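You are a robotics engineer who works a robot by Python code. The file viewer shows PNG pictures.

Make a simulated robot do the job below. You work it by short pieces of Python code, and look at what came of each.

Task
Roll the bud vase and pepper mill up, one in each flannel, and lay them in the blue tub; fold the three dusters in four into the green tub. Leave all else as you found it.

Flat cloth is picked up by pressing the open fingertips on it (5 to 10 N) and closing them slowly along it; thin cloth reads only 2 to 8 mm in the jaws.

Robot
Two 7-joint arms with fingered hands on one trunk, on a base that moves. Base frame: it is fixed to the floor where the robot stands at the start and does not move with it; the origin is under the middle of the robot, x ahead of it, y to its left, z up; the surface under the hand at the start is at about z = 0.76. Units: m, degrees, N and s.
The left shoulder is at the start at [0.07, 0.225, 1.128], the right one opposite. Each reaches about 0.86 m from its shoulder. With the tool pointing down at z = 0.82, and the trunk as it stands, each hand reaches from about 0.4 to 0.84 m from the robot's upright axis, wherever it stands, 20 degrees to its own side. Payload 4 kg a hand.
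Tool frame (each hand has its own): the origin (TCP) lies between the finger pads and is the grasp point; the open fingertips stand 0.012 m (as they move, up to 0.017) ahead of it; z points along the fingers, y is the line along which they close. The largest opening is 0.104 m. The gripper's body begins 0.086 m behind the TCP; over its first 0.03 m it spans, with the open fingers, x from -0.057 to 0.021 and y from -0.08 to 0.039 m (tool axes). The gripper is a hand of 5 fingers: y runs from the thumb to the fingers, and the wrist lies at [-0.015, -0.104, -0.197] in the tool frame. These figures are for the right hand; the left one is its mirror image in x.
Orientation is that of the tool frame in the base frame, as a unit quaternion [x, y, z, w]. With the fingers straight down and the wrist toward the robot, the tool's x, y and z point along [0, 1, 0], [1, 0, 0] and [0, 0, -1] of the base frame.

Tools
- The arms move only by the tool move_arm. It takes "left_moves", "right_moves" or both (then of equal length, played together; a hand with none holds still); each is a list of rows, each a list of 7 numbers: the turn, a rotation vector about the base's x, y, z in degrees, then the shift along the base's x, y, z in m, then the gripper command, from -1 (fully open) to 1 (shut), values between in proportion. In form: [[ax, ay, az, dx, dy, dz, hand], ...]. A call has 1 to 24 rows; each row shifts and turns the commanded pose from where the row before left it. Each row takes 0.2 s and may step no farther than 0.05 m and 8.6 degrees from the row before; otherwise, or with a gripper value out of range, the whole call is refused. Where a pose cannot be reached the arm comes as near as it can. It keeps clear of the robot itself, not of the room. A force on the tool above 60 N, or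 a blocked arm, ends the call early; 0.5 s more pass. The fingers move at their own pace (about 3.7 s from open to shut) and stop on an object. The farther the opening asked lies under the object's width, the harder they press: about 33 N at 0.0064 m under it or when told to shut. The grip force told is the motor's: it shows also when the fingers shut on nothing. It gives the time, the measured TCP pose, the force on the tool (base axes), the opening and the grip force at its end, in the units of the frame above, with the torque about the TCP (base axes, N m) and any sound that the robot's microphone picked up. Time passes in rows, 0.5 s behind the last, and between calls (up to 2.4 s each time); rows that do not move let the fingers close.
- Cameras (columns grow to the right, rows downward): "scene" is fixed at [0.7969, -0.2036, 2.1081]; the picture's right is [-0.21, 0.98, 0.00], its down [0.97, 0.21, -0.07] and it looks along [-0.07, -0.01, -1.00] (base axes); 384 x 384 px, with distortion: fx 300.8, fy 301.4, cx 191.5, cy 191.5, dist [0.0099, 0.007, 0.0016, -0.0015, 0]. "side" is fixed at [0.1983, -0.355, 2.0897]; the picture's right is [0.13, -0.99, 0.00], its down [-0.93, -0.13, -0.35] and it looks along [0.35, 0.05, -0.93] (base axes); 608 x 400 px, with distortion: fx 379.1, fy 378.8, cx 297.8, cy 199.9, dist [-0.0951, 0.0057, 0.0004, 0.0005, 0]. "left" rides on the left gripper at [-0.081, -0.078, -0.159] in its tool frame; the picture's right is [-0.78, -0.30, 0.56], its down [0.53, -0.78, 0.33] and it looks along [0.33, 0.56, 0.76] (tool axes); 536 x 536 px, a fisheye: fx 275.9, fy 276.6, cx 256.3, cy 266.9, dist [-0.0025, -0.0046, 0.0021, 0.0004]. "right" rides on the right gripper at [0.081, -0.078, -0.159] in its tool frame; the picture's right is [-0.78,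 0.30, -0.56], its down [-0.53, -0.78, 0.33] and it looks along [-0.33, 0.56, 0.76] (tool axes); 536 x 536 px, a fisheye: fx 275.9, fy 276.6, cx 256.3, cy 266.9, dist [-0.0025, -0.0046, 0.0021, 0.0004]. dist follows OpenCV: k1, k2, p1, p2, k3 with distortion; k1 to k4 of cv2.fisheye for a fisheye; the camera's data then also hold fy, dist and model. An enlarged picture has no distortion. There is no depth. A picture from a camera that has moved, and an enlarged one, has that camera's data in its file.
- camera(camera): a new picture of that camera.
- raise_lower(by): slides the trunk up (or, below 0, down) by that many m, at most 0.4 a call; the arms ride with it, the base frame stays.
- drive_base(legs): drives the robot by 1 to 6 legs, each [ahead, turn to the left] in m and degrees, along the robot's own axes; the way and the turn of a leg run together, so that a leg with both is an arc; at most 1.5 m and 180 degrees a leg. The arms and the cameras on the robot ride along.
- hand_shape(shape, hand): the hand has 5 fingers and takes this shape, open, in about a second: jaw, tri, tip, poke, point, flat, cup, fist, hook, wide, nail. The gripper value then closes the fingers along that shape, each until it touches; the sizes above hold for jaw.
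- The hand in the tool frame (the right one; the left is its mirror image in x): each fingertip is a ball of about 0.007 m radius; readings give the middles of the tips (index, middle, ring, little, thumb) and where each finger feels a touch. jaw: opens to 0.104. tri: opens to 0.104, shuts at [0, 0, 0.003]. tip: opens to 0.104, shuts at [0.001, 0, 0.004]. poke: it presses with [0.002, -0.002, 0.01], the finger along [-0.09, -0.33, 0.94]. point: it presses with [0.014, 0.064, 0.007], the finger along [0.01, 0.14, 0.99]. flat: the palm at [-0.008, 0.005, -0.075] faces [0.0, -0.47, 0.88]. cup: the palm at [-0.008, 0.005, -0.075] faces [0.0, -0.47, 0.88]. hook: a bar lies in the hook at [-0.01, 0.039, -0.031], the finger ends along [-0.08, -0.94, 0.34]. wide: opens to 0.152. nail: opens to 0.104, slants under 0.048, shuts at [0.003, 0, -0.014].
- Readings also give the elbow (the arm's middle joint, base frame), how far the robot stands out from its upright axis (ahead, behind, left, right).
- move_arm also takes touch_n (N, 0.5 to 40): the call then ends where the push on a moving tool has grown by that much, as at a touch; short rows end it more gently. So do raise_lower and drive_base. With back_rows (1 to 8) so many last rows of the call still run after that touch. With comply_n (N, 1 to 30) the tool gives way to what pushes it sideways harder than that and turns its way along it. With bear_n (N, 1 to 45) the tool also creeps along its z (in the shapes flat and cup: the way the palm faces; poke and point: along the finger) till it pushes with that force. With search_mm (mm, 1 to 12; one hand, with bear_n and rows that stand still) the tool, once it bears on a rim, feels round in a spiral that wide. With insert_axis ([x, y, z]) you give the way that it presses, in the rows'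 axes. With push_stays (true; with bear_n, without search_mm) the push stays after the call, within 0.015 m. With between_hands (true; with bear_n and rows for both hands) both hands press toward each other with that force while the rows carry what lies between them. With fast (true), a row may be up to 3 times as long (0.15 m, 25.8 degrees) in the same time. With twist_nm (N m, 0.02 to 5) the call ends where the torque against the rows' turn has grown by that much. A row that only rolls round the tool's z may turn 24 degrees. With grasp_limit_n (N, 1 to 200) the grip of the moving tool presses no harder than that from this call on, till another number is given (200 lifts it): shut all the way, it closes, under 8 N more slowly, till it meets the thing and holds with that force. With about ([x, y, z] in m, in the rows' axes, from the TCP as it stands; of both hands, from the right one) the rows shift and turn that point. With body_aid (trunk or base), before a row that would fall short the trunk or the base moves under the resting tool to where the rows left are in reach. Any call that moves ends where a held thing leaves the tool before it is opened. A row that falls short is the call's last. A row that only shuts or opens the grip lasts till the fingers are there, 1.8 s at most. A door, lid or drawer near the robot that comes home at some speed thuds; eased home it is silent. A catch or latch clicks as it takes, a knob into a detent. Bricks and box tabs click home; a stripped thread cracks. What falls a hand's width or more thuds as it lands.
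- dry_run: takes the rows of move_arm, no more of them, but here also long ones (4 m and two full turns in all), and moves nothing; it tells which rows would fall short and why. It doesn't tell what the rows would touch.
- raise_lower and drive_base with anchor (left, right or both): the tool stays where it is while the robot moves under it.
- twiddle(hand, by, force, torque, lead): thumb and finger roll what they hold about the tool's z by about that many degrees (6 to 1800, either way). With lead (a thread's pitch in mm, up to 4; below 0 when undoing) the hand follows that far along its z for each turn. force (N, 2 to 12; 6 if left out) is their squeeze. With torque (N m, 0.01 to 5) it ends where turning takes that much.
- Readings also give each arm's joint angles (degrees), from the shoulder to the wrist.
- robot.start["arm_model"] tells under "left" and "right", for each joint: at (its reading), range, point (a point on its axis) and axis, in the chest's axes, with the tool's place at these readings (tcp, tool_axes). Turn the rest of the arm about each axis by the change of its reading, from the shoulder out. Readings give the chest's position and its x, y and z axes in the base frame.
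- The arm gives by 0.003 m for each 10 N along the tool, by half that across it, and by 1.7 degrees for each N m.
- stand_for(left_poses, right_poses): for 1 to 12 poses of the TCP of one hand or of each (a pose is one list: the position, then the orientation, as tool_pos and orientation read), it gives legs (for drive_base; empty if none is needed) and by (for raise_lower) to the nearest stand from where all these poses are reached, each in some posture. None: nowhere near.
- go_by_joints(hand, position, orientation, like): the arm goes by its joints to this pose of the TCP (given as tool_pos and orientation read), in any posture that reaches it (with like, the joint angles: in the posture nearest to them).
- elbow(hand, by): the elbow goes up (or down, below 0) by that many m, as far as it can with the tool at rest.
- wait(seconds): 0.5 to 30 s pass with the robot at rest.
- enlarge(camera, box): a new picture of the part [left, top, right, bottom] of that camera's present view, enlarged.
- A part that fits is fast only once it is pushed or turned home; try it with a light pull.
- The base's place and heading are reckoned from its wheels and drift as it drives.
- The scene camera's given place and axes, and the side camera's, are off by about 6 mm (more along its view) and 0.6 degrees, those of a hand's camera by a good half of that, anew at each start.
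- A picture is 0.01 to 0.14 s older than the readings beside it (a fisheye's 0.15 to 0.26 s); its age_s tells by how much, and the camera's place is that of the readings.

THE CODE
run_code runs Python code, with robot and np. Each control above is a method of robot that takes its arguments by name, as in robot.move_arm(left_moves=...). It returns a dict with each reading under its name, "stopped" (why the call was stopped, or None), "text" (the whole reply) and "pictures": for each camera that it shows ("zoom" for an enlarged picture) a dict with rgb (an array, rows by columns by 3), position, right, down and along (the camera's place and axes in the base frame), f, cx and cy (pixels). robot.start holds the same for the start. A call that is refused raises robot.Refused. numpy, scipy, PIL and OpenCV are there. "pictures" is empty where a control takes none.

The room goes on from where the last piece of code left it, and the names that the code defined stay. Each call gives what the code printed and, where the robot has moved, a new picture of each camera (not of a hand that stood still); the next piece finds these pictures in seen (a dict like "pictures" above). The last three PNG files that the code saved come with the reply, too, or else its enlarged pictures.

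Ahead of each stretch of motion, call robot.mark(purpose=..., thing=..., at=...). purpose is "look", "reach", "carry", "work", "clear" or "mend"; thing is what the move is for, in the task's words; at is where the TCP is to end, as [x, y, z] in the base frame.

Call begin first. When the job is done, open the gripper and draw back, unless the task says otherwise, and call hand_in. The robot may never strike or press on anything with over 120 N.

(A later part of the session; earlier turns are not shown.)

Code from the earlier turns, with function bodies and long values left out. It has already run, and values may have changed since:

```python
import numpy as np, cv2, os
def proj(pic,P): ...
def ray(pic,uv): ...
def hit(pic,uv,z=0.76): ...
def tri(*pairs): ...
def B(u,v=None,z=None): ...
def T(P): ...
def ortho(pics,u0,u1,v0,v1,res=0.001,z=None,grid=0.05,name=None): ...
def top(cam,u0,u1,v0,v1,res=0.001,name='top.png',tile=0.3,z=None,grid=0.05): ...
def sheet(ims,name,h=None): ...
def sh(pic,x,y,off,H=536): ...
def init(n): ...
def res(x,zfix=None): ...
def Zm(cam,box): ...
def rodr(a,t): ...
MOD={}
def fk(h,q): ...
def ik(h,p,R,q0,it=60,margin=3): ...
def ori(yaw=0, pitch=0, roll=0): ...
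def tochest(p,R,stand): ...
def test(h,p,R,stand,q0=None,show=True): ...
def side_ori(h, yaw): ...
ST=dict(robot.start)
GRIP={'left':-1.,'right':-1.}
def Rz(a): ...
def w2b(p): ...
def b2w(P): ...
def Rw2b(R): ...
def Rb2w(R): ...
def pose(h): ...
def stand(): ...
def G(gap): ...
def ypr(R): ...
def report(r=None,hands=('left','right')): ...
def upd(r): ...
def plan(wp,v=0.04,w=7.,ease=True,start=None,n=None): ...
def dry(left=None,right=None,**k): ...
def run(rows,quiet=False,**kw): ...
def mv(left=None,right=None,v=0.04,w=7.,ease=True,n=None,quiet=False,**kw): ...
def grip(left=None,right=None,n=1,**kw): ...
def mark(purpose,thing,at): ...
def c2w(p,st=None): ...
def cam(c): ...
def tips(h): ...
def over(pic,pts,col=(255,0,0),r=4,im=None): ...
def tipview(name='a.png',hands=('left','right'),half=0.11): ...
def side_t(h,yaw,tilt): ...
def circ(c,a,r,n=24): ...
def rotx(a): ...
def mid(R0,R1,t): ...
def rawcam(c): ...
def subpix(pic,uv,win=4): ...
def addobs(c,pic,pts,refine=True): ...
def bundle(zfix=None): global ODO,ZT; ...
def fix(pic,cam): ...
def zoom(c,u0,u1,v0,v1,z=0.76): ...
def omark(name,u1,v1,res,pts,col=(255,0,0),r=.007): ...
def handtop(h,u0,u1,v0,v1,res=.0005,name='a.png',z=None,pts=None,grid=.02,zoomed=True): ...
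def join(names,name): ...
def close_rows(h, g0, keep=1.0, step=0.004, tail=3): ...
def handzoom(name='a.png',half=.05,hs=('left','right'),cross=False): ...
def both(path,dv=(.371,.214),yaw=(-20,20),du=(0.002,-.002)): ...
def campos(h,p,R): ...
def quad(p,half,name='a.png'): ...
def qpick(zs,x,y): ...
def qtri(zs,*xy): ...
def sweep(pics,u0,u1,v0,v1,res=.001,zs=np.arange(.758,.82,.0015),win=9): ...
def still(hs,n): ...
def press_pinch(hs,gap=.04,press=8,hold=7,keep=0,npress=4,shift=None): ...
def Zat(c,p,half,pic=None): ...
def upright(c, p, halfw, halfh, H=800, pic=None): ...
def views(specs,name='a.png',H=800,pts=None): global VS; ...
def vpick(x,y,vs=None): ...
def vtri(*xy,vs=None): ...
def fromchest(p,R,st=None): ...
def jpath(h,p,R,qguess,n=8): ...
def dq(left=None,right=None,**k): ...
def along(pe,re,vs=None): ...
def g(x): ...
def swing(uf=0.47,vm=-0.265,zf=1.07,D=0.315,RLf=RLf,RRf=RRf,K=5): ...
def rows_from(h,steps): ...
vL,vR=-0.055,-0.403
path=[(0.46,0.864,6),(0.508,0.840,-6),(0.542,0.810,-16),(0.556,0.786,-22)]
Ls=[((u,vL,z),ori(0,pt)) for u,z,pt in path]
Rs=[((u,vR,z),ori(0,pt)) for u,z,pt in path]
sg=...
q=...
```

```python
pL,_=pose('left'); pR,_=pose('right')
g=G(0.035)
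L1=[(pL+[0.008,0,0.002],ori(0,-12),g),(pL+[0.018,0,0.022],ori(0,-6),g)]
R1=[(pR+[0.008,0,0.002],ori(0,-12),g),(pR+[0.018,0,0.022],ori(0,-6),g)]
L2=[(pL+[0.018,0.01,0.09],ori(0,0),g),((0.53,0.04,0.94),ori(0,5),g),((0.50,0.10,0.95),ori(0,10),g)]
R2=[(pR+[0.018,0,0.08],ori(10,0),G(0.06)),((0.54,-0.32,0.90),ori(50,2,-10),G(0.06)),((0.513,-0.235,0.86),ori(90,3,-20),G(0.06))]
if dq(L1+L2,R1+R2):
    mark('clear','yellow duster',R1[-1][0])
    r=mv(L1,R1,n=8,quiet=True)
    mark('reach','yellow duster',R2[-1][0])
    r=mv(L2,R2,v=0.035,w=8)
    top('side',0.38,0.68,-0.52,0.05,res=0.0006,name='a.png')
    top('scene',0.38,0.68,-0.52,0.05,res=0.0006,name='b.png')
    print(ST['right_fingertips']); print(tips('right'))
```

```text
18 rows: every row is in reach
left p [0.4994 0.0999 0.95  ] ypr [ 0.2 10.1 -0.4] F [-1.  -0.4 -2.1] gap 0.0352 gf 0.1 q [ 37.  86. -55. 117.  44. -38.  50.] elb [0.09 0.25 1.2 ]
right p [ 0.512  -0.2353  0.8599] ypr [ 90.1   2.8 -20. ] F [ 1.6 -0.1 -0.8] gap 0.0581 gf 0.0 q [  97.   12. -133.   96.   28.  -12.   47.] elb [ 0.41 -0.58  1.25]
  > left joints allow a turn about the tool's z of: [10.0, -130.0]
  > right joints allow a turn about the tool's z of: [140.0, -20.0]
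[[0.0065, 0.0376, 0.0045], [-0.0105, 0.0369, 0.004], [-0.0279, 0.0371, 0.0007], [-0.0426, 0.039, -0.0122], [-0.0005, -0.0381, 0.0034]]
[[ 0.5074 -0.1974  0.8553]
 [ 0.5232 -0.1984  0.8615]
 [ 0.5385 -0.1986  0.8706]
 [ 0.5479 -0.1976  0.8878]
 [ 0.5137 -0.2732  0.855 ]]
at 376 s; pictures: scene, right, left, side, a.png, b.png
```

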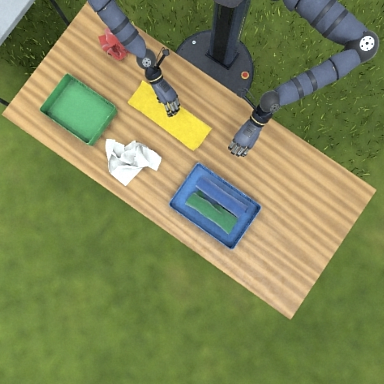

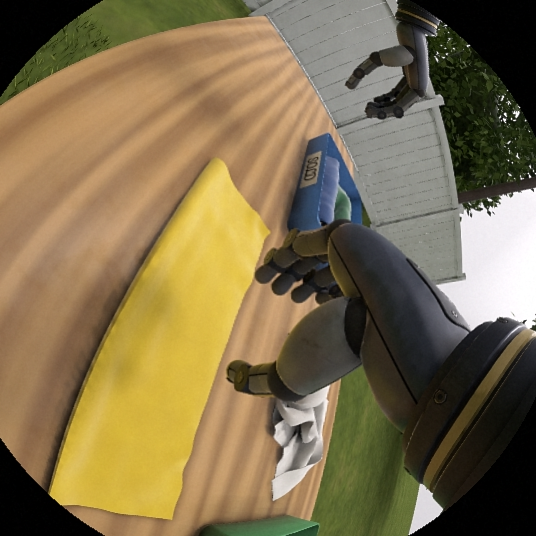

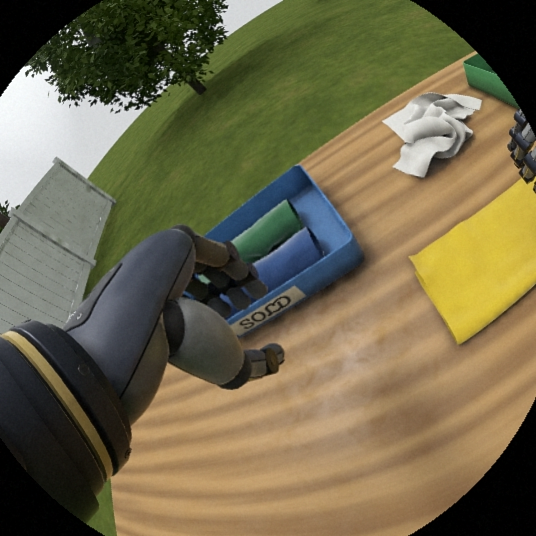

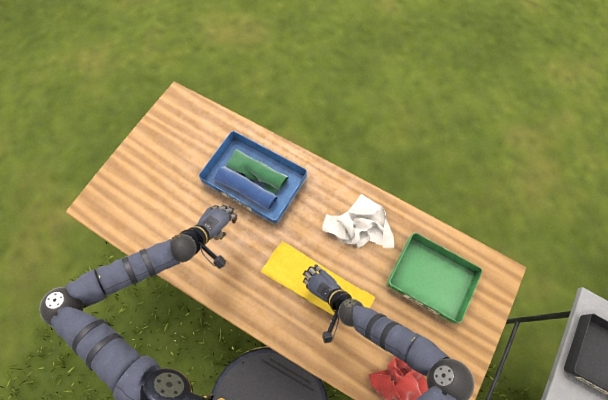

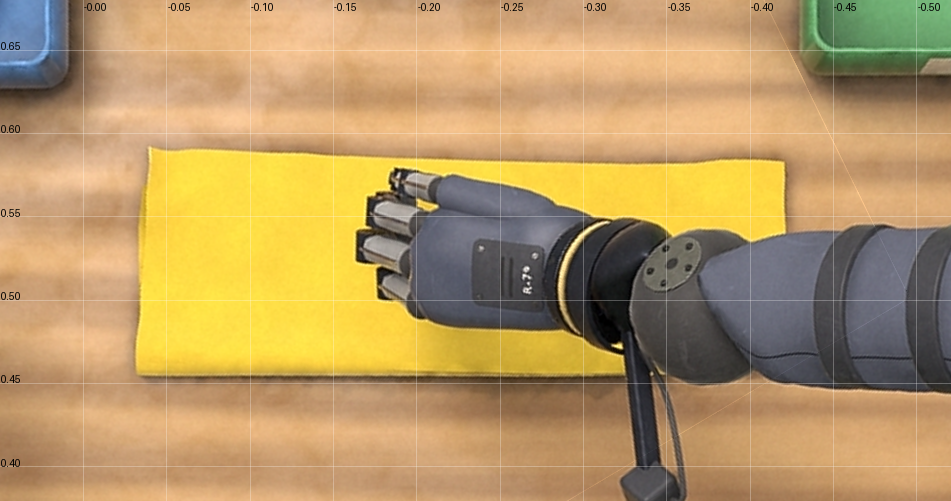

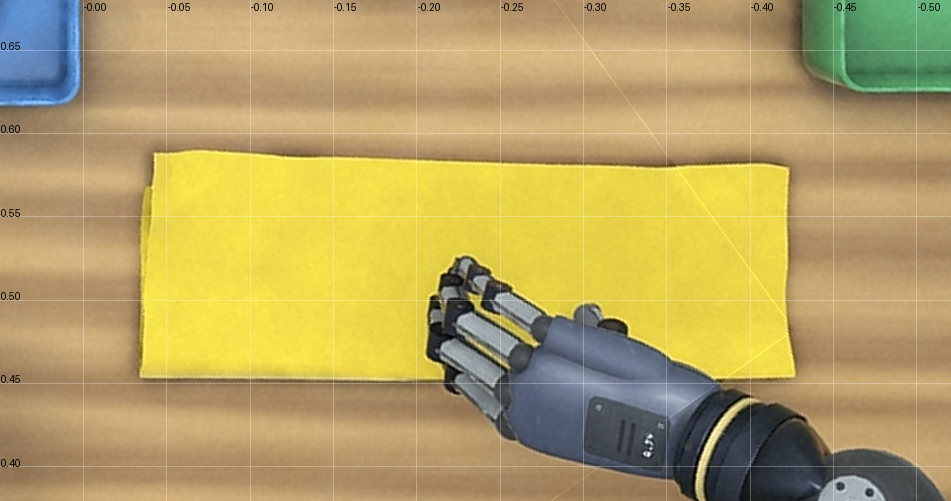

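```python
mark('reach','yellow duster',(0.516,-0.228,0.775))
r=mv(right=[((0.515,-0.229,0.81),ori(90,3,-20)),((0.515,-0.228,0.779),ori(90,3,-20))],v=0.018,quiet=True)
r=run(still(['right'],4),bear_n=9)
print(ST['right_fingertips'],ST.get('right_touch')); print(tips('right')); print(r['text'][-700:])
```

```text
right p [ 0.517  -0.227   0.7737] ypr [ 89.8   2.7 -19.7] F [-0.8  0.8  8.9] gap 0.0603 gf 0.1 q [  82.    9. -131.   83.   22.  -10.   43.] elb [ 0.41 -0.56  1.17]
  > right_touch: [-, -, -, -, [0.0018, -0.0439, 0.0116]]
  > right joints allow a turn about the tool's z of: [130.0, -20.0]
[[0.0065, 0.0376, 0.0045], [-0.0105, 0.0369, 0.004], [-0.0279, 0.0371, 0.0007], [-0.0426, 0.039, -0.0122], [-0.0016, -0.0381, 0.0037]] [None, None, None, None, [0.0018, -0.0439, 0.0116]]
[[ 0.5125 -0.1891  0.769 ]
 [ 0.5284 -0.1902  0.7752]
 [ 0.5436 -0.1904  0.7842]
 [ 0.5531 -0.1894  0.8013]
 [ 0.5196 -0.2649  0.769 ]]
]
right_finger_gap: 0.0603
right_gripper_force: 0.1
right_shape: jaw
right_fingertips: [[0.0065, 0.0376, 0.0045], [-0.0105, 0.0369, 0.004], [-0.0279, 0.0371, 0.0007], [-0.0426, 0.039, -0.0122], [-0.0016, -0.0381, 0.0037]]
right_touch: [-, -, -, -, [0.0018, -0.0439, 0.0116]]
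right_joint angles: [82.0, 9.3, -130.7, 83.2, 22.4, -10.4, 43.4]
right_elbow: [0.149, -0.674, 1.169]
right joints allow a turn about the tool's z of: [130.0, -20.0]
trunk travel left (down, up): [-0.723, 0.217]
robot x, y, heading: [-0.121, -0.2866, -21.1]
stands out: [0.56, 0.27, 0.62, 0.34]
chest position: [-0.1231, -0.286, 1.2281]
chest axes: [[0.9324, -0.3614, 0.0011], [0.3614, 0.9324, -0.0002], [-0.001, 0.0006, 1.0]]
at 379 s; pictures: scene, right, side
```

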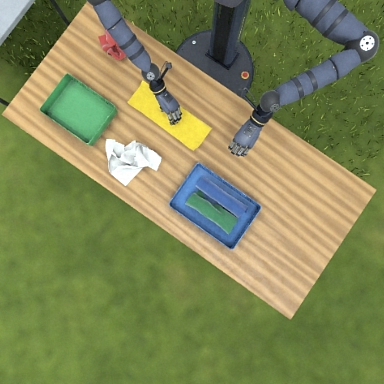

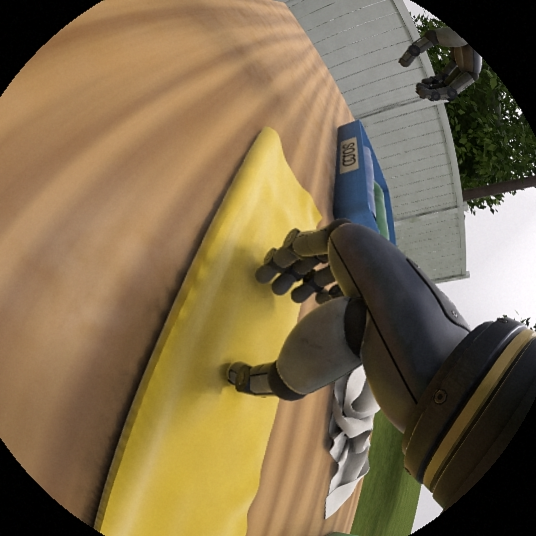

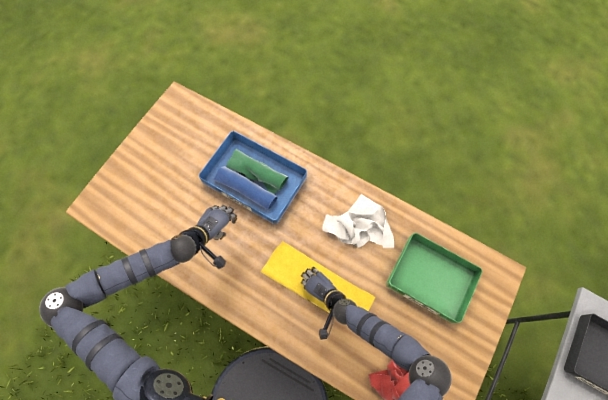

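```python
def split(h):
    F=T(ST[h+'_force']); tq=T(ST[h+'_ft_torque']); R=pose(h)[1]
    print('F',np.round(F,1),'torque tool',np.round(R.T@tq,3),'touch',[x is not None for x in ST.get(h+'_touch',[])],'gap',ST[h+'_finger_gap'])
split('right')
mark('work','yellow duster',pose('right')[0])
rows=plan({'right':[(None,ori(90,0.3,-20))]},n=2)
rows['right']=np.vstack([rows['right'],still(['right'],3)['right']])
r=run(rows,bear_n=10)
split('right'); print(ST['right_fingertips']); print(tips('right'))
```

```text
F [-0.8  0.8  8.9] torque tool [ 0.328  0.161 -0.184] touch [False, False, False, False, True] gap 0.0603
right p [ 0.5189 -0.2246  0.7732] ypr [ 90.4   1.5 -20.3] F [0.6 2.3 7.2] gap 0.0431 gf 3.1 q [  83.    8. -132.   83.   23.  -10.   43.] elb [ 0.41 -0.55  1.17]
  > right_touch: [[0.0094, 0.0319, 0.0118], -, -, -, -]
  > right joints allow a turn about the tool's z of: [130.0, -90.0]
F [0.6 2.3 7.2] torque tool [-0.429  0.054 -0.064] touch [True, False, False, False, False] gap 0.0431
[[0.005, 0.0296, 0.004], [-0.0107, 0.0282, 0.0028], [-0.028, 0.0252, 0.0], [-0.0416, 0.0274, -0.0119], [0.0004, -0.0239, 0.002]]
[[ 0.5154 -0.1948  0.7685]
 [ 0.5297 -0.1963  0.775 ]
 [ 0.545  -0.1994  0.7835]
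 [ 0.5536 -0.1976  0.7995]
 [ 0.5194 -0.2484  0.7706]]
at 381 s; pictures: scene, right, side
```

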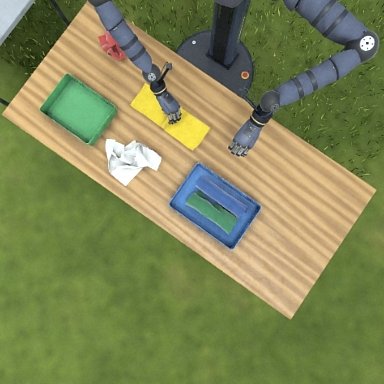

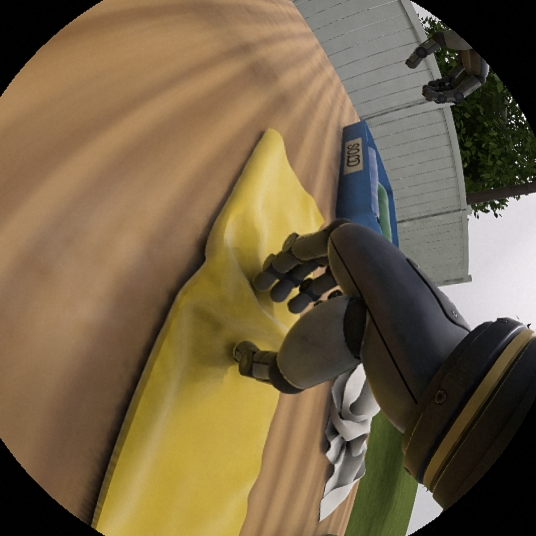

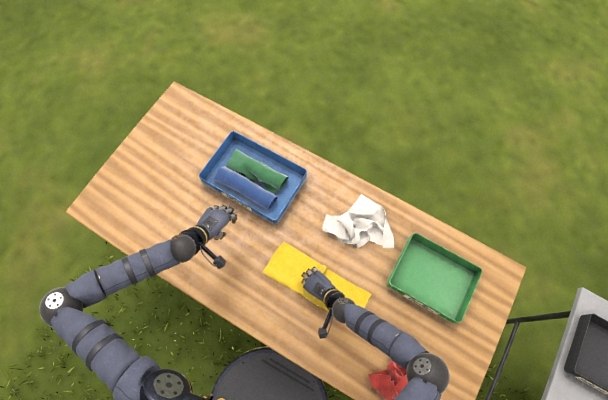

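```python
print(GRIP,G(0.06),G(0.043)); print(np.round(rows['right'],3)); print(r['text'][:300])
top('scene',0.40,0.64,-0.48,0.0,res=0.0005,name='b.png')
views([('right',(0.51,-0.225,0.77),0.08,0.05),('left',(0.51,-0.2,0.77),0.1,0.06)],'a.png',H=500)
```

```text
{'left': 0.32692307692307687, 'right': -0.15384615384615397} -0.15384615384615397 0.17307692307692313
[[-1.145  0.319  0.1    0.     0.     0.    -0.154]
 [-1.145  0.319  0.1    0.     0.     0.    -0.154]
 [ 0.     0.     0.     0.     0.     0.    -0.154]
 [ 0.     0.     0.     0.     0.     0.    -0.154]
 [ 0.     0.     0.     0.     0.     0.    -0.154]]
time_s: 380.8
left_tool_pos: [0.4917, -0.101, 0.9502]
left_orientation: [0.83, 0.551, 0.046, 0.076]
left_force: [-2.1, 0.4, -1.1]
left_mean force: [-2.17, 0.84, -0.48]
left_ft_torque: [-0.08, -0.35, 0.2]
left_finger_gap: 0.0352
left_gripper_force: 0.1
left_shape: jaw
left_fingertips: [[-0.0066, 0.02
[799, 833]
at 381 s; pictures: b.png, a.png
```

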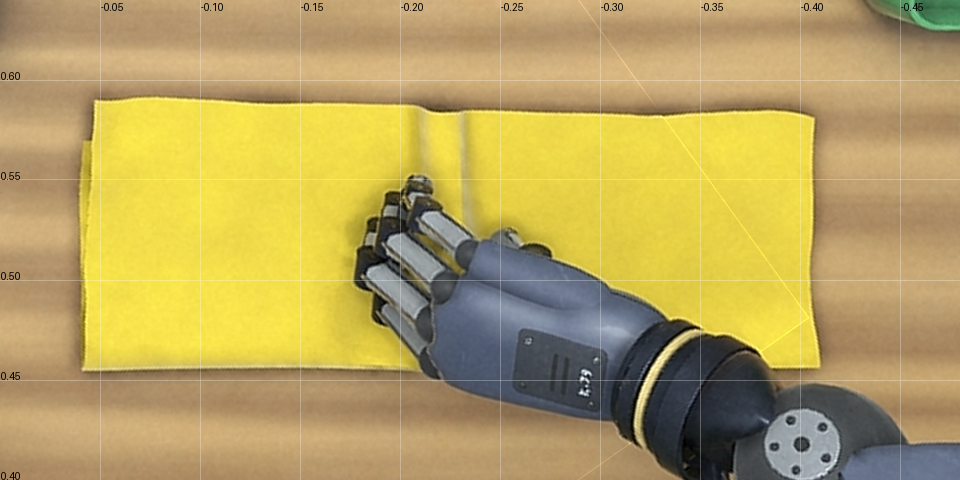

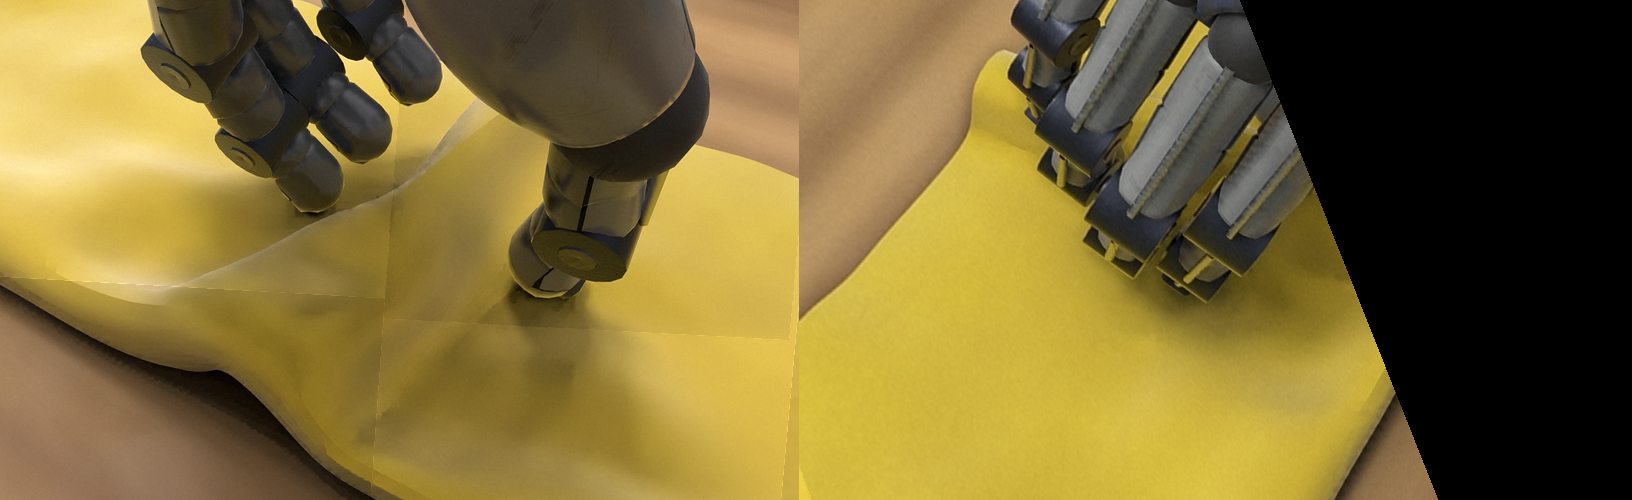

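```python
rows=close_rows('right',0.043,keep=0,step=.004)
ax=Rw2b(pose('right')[1])  # tool axes in base
Rd=plan({'right':[(None,ori(90,3.3,-20))]},n=2)['right']
rows[:2,:3]+=Rd[:,:3]
r=run({'right':rows},bear_n=7,grasp_limit_n=25)
split('right'); print(ST['right_fingertips']); print(tips('right'))
top('scene',0.40,0.64,-0.48,0.0,res=0.0005,name='b.png')
views([('right',(0.51,-0.225,0.775),0.08,0.05),('left',(0.54,-0.22,0.775),0.08,0.06)],'a.png',H=500)
```

```text
right p [ 0.5204 -0.2259  0.7736] ypr [ 89.9   3.1 -20. ] F [1.4 1.3 8.3] gap 0.0077 gf 24.5 q [  82.   10. -130.   82.   22.  -10.   43.] elb [ 0.41 -0.56  1.17]
  > right joints allow a turn about the tool's z of: [130.0, -20.0]
F [1.4 1.3 8.3] torque tool [-0.113  0.073  0.045] touch [True, False, False, False, False] gap 0.0077
[[0.0064, 0.012, 0.0032], [-0.0105, 0.0107, 0.003], [-0.0279, 0.0075, -0.0001], [-0.0417, 0.0097, -0.0117], [0.0019, -0.0021, 0.0006]]
[[ 0.5155 -0.2136  0.7691]
 [ 0.5313 -0.2152  0.7749]
 [ 0.5466 -0.2189  0.7836]
 [ 0.5556 -0.2176  0.7993]
 [ 0.5188 -0.2279  0.7723]]
[800, 666]
at 385 s; pictures: scene, right, side, b.png, a.png
```

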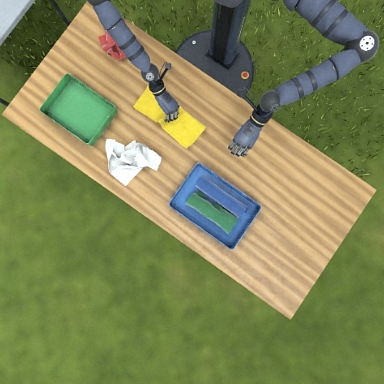

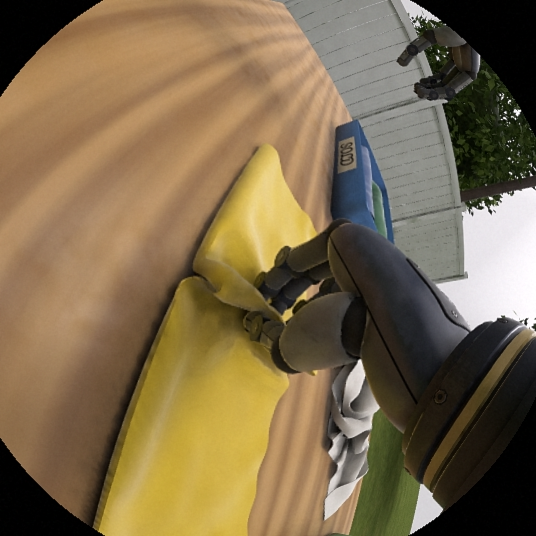

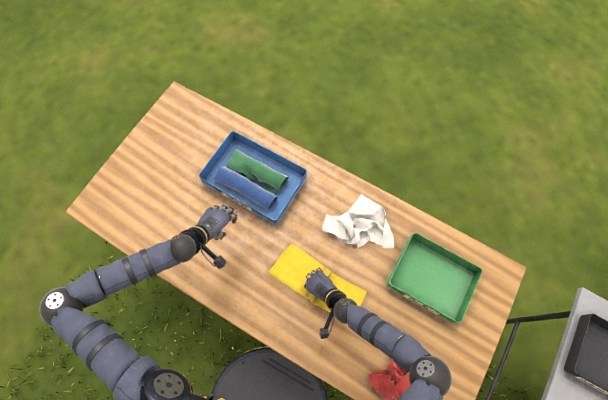

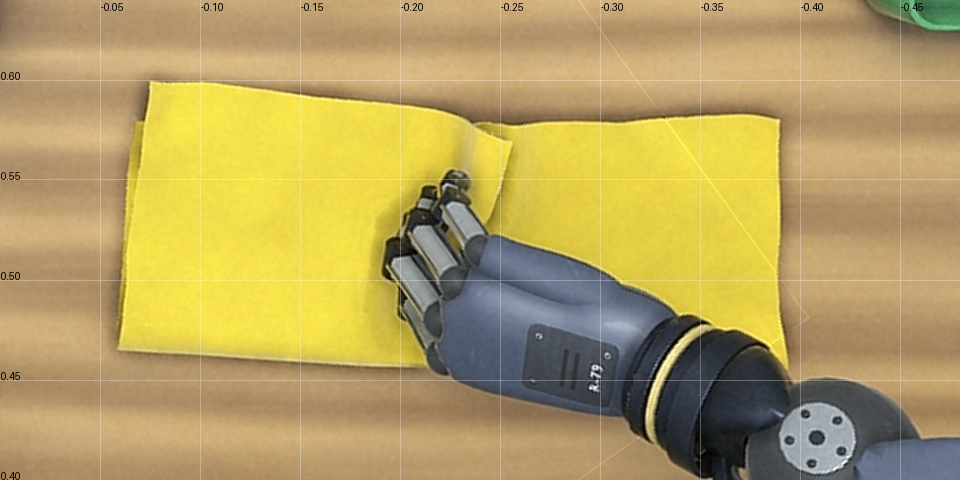

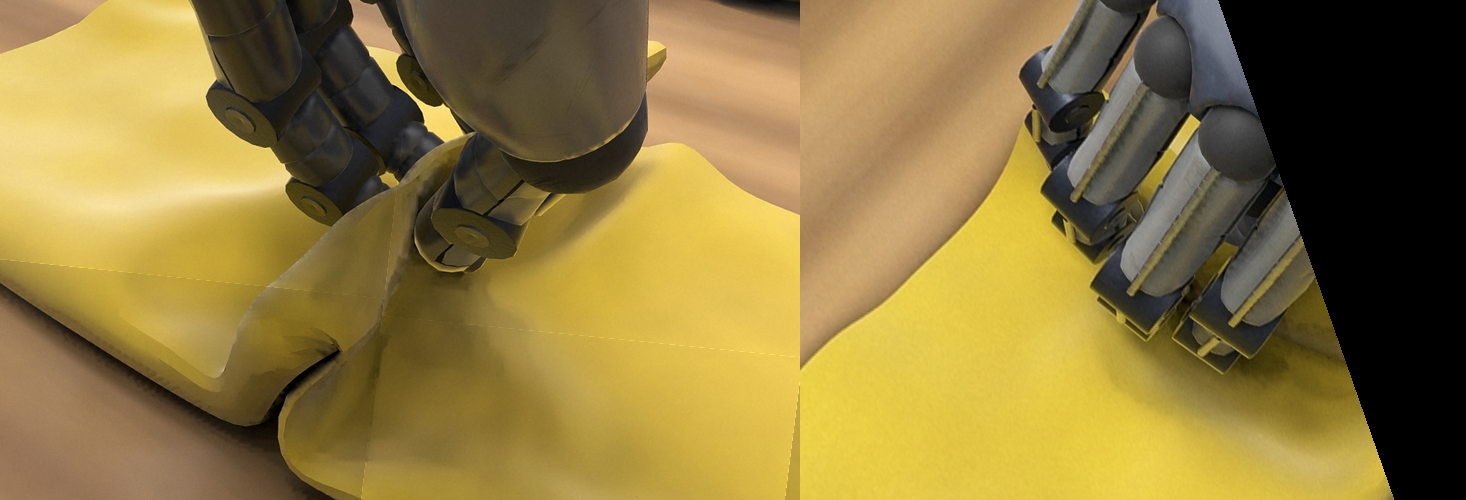

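```python
p,R=pose('right')
mark('carry','yellow duster',(0.53,-0.235,0.98))
W=[(p+[0,0,0.03],None),(p+[0,0,0.12],ori(90,0,-18)),((0.525,-0.23,0.98),ori(90,-3,-15))]
if dq(right=W):
    r=mv(right=W,v=0.015)
    views([('right',(0.52,-0.225,0.89),0.12,0.13),('left',(0.52,-0.225,0.89),0.12,0.13)],'a.png',H=700)
```

```text
7 rows: every row is in reach
right p [ 0.5247 -0.2314  0.9748] ypr [ 90.1  -3.4 -15. ] F [ 1.   0.8 -1.3] gap 0.0057 gf 11.6 q [ 125.   -3. -147.   96.   16.    8.   88.] elb [ 0.36 -0.5   1.4 ]
  > right joints allow a turn about the tool's z of: [100.0, -90.0]
[646, 646]
at 390 s; pictures: scene, right, side, a.png
```

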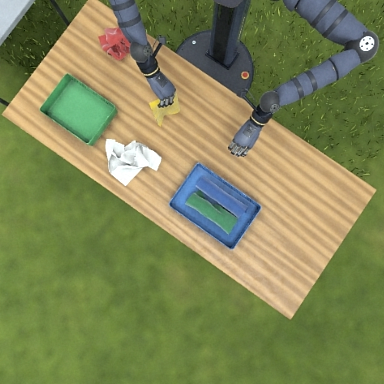

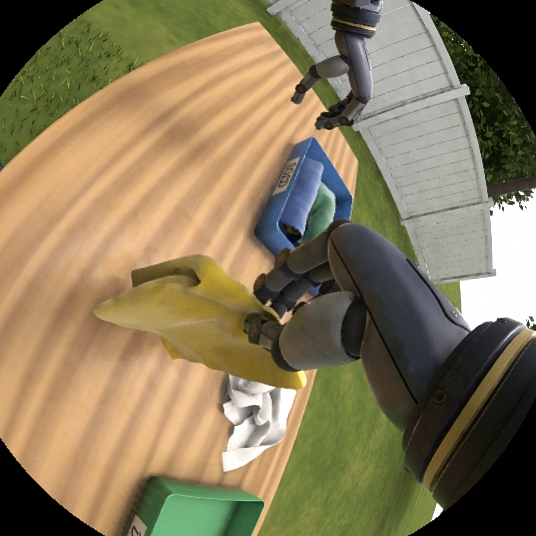

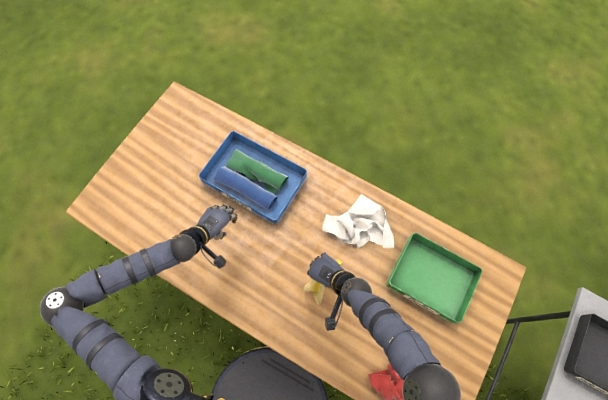

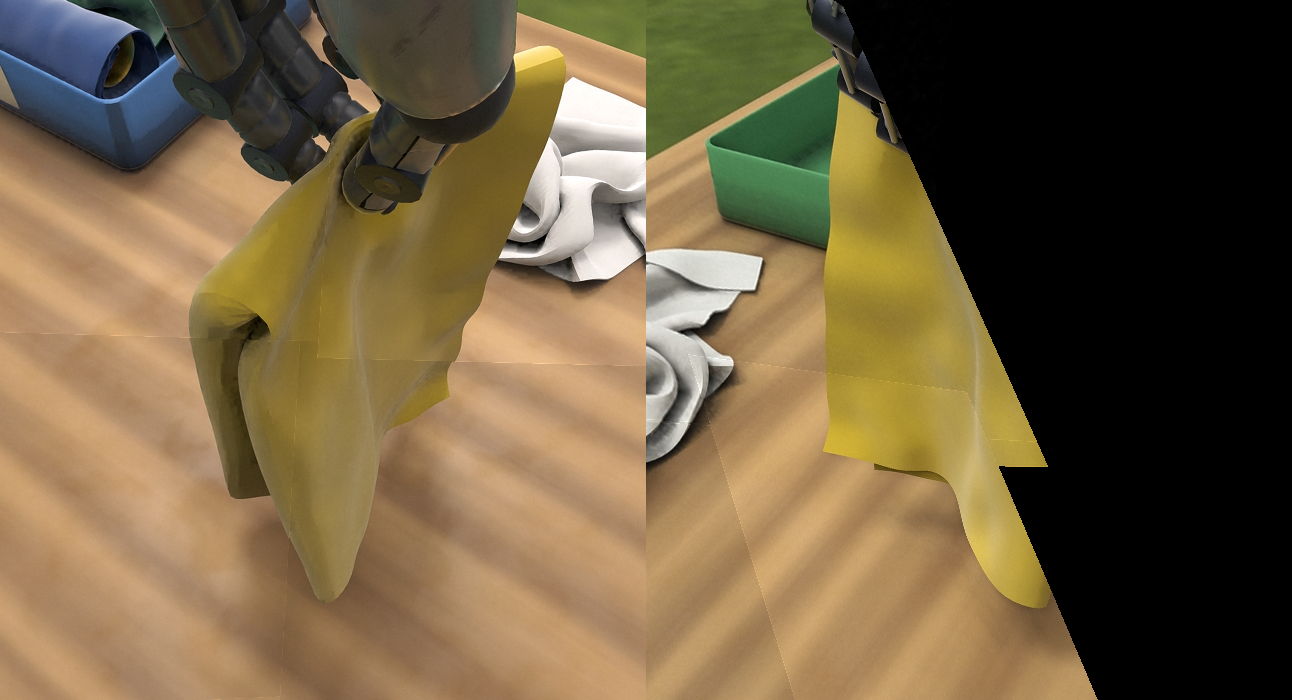

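```python
views([('scene',(0.52,-0.225,0.88),0.12,0.12),('side',(0.52,-0.225,0.88),0.12,0.12)],'a.png',H=600)
top('scene',0.60,0.88,-0.76,-0.38,res=0.0005,name='b.png')
top('side',0.60,0.88,-0.76,-0.38,res=0.0005,name='c.png')
WA=[((0.62,-0.42,1.03),ori(88,-8,-18)),((0.725,-0.63,1.02),ori(88,-12,-20)),((0.73,-0.675,0.96),ori(88,-15,-20)),((0.73,-0.60,0.87),ori(88,-20,-20)),((0.73,-0.49,0.79),ori(88,-25,-20))]
dq(right=WA)
WB=[((0.64,-0.30,1.0),ori(88,0,-18)),((0.73,-0.40,0.99),ori(88,5,-20)),((0.73,-0.50,0.92),ori(88,5,-20)),((0.73,-0.58,0.84),ori(88,5,-20)),((0.73,-0.64,0.79),ori(88,5,-20))]
dq(right=WB)
```

```text
[600, 600]
22 rows: every row is in reach
17 rows: right hand would fall short: row 15, 16, 17 (row 15: joint 4 at its end (1 is at the shoulder); short by 0.039 m and 0.0 degrees; the last pose is in reach with the trunk moved by -0.15 m; with body_aid the robot looks for a place from which the rows
at 390 s; pictures: scene, side, a.png, b.png, c.png
```

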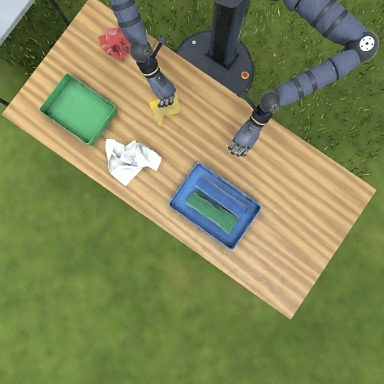

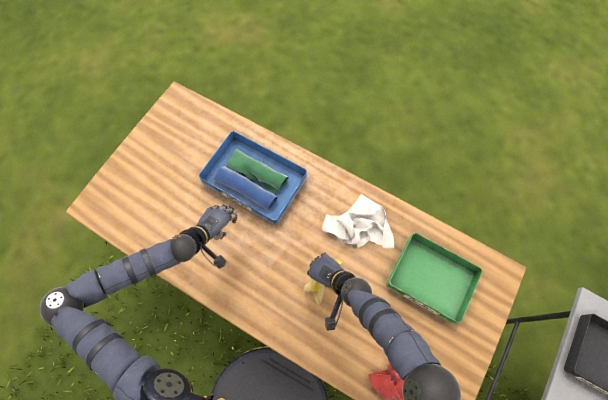

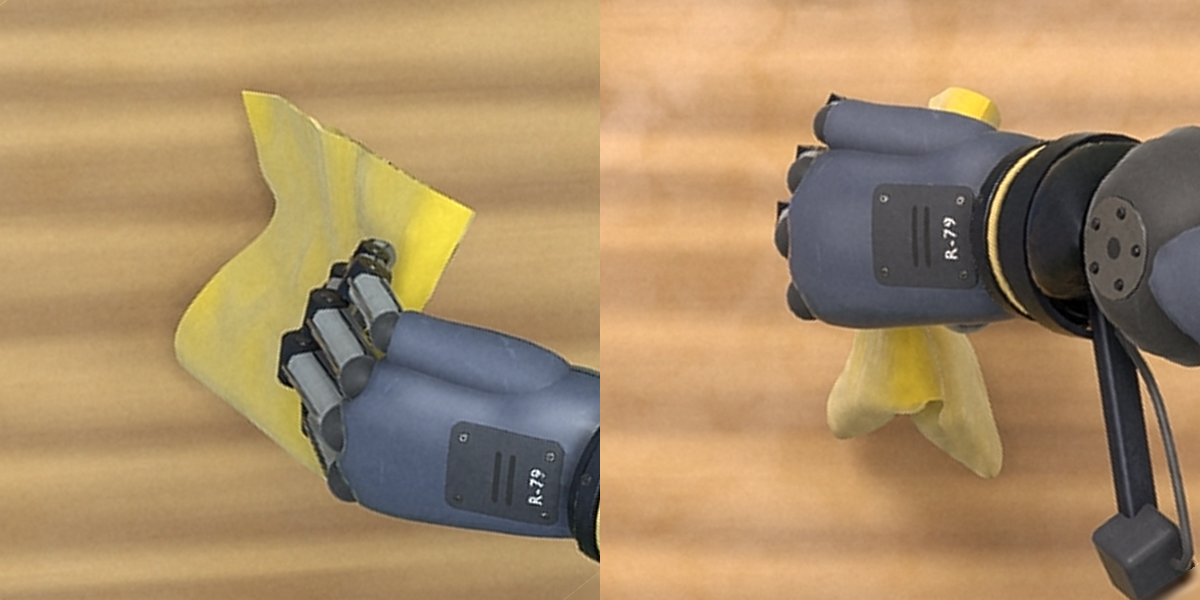

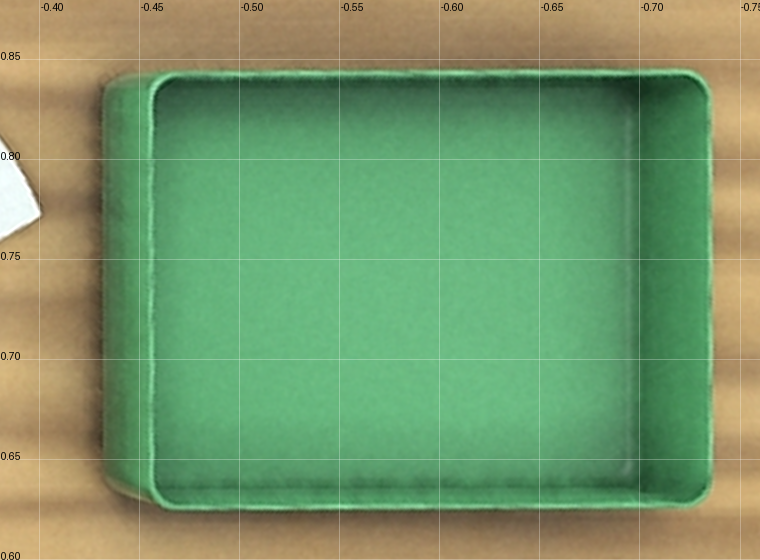

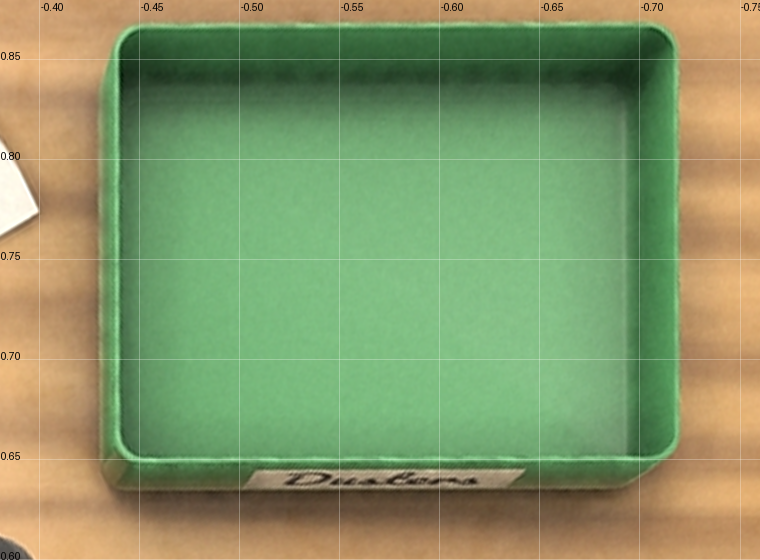

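```python
W1=[((0.58,-0.42,1.035),ori(88,-8,-18)),((0.67,-0.68,1.045),ori(88,-18,-20)),((0.725,-0.765,1.02),ori(90,-25,-20)),((0.735,-0.76,0.975),ori(90,-25,-20))]
W2=[((0.735,-0.70,0.945),ori(90,-25,-20)),((0.735,-0.63,0.885),ori(90,-22,-20)),((0.735,-0.57,0.835),ori(90,-18,-20)),((0.735,-0.525,0.815),ori(90,-15,-20))]
ok=dq(right=W1+W2)
if ok:
    mark('carry','yellow duster',W2[-1][0])
    r=mv(right=W1,v=0.03,quiet=True)
    views([('right',(0.735,-0.72,0.87),0.13,0.13),('side',(0.735,-0.72,0.87),0.13,0.13),('scene',(0.735,-0.72,0.87),0.13,0.13)],'a.png',H=520)
    report(r,['right'])
```

```text
25 rows: every row is in reach
[520, 520, 520]
right p [ 0.7288 -0.7641  1.0007] ypr [ 89.8 -24.9 -19.9] F [ 1.9  0.9 -1. ] gap 0.0053 gf 11.6 q [  90.   26. -115.    4.  -46.   78.   57.] elb [ 0.39 -0.65  1.22]
  > right hand out of reach, approached as far as the arm can: row 22 (row 22: joint 4 at its end (1 is at the shoulder); short by 0.012 m and 0.0 degrees)
  > right joints allow a turn about the tool's z of: [0.0, 0.0]
at 396 s; pictures: scene, right, side, a.png
```

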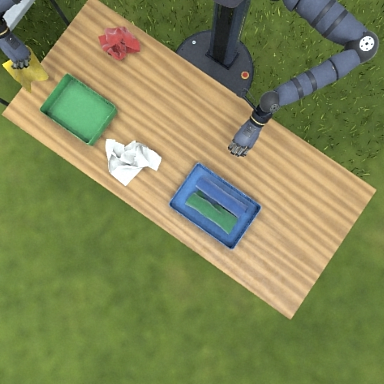

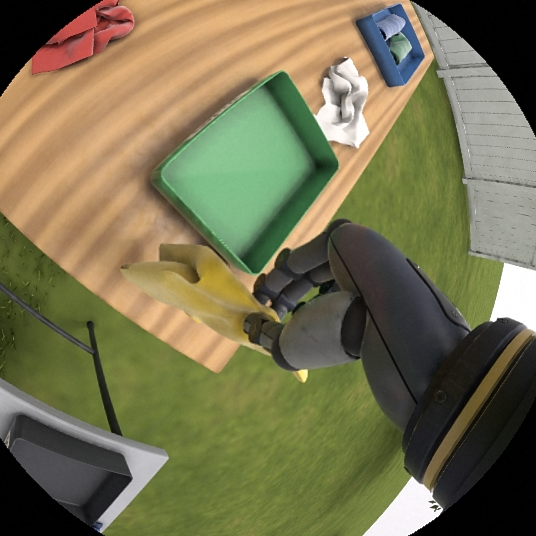

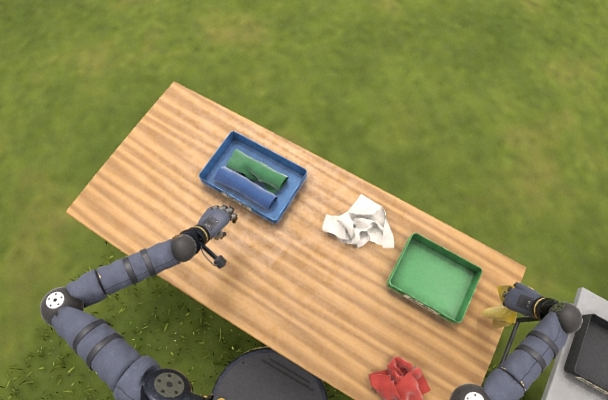

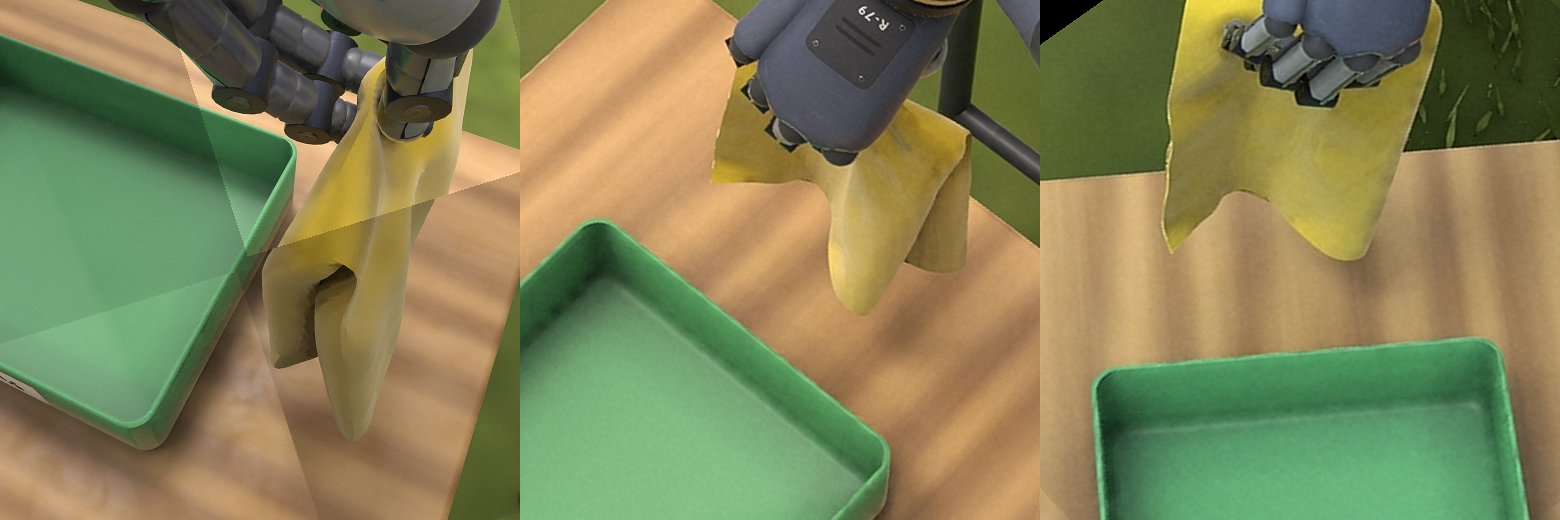

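```python
W2=[((0.728,-0.745,0.965),ori(90,-25,-22)),((0.73,-0.695,0.935),ori(90,-25,-22)),((0.733,-0.635,0.885),ori(90,-23,-21)),((0.735,-0.59,0.85),ori(90,-20,-20))]
if dq(right=W2+[((0.735,-0.525,0.81),ori(90,-15,-20))]):
    r=mv(right=W2,v=0.016)
    views([('right',(0.735,-0.66,0.83),0.13,0.11),('side',(0.735,-0.64,0.83),0.13,0.11),('scene',(0.735,-0.64,0.83),0.13,0.11)],'a.png',H=450)
```

```text
10 rows: every row is in reach
right p [ 0.7357 -0.5894  0.8503] ypr [ 90.1 -20.4 -20. ] F [ 1.7  0.4 -0.5] gap 0.0048 gf 10.8 q [  81.   24. -115.   32.  -49.   51.   78.] elb [ 0.39 -0.64  1.17]
  > right joints allow a turn about the tool's z of: [40.0, -10.0]
[531, 531, 531]
at 403 s; pictures: scene, right, side, a.png
```

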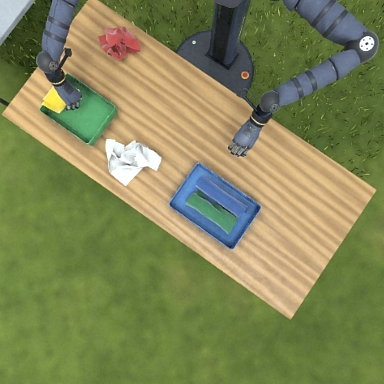

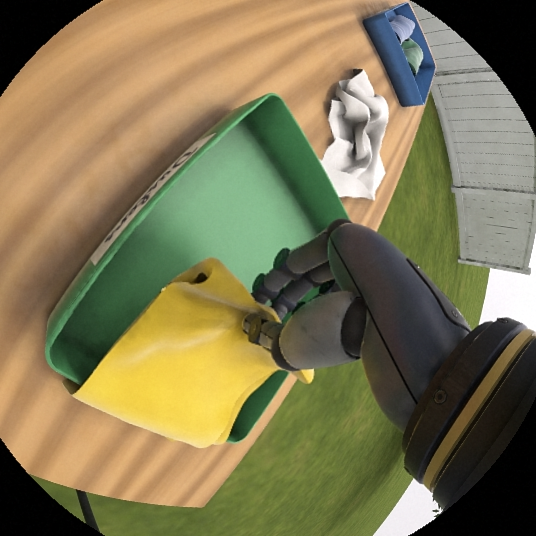

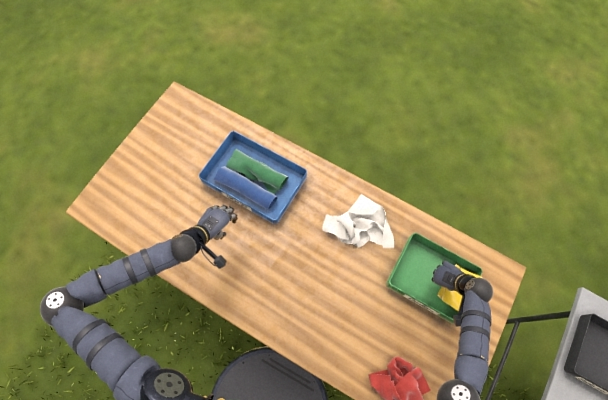

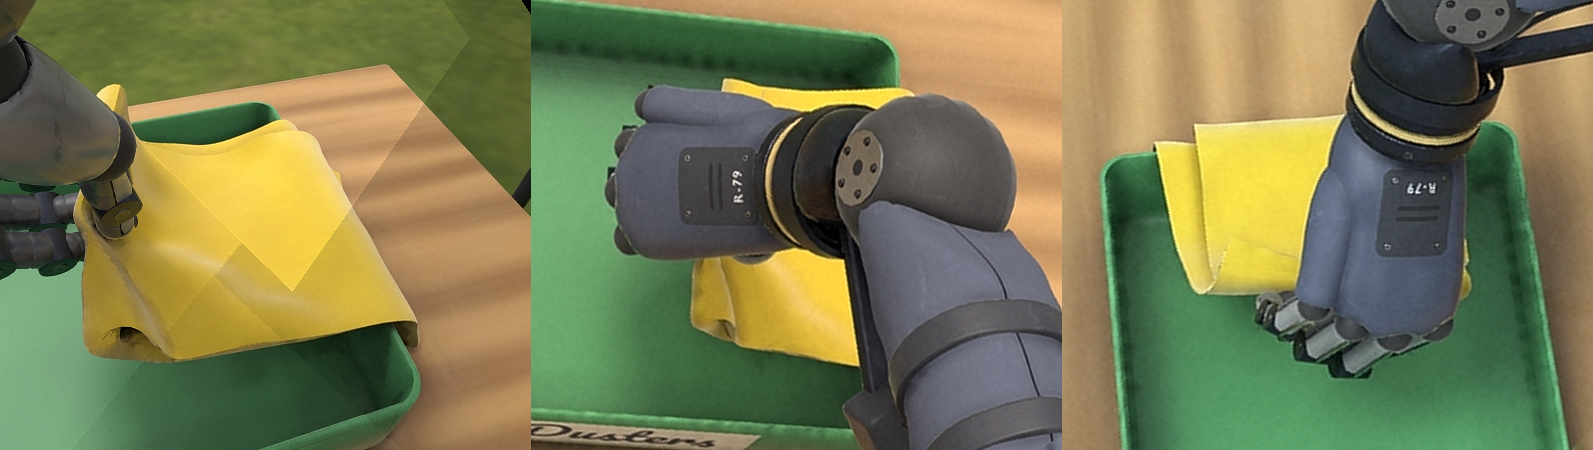

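```python
p,R=pose('right')
for a,b in [((609,185),(1352,376)),((624,143),(1305,362))]:
    P=vtri(a,b); print('tool',np.round(R.T@(P-p),3),'rel',np.round(P-p,3))
```

```text
[ 0.7343 -0.5377  0.8647] [0.0002 0.0002]
tool [-0.01   0.043 -0.03 ] rel [-0.001  0.052  0.014]
[ 0.7549 -0.5442  0.8688] [0.0006 0.0006]
tool [-0.029  0.036 -0.024] rel [0.019 0.045 0.018]
at 403 s; pictures: none, as the robot has not moved
```

```python
W3=[((0.735,-0.555,0.815),ori(90,-20,-20)),((0.735,-0.53,0.797),ori(90,-20,-20)),((0.735,-0.507,0.789),ori(90,-20,-20))]
if dq(right=W3):
    r=mv(right=W3,v=0.012)
    views([('right',(0.735,-0.60,0.78),0.13,0.11),('side',(0.735,-0.58,0.78),0.13,0.11),('scene',(0.735,-0.58,0.78),0.13,0.11)],'a.png',H=450)
```

```text
5 rows: every row is in reach
right p [ 0.7348 -0.5077  0.7887] ypr [ 90.2 -19.7 -20.1] F [ 3.  -0.1  0. ] gap 0.0048 gf 11.5 q [  73.   10. -113.   18.  -48.   49.   77.] elb [ 0.4  -0.56  1.12]
  > right joints allow a turn about the tool's z of: [30.0, 0.0]
[531, 531, 531]
at 405 s; pictures: scene, right, side, a.png
```

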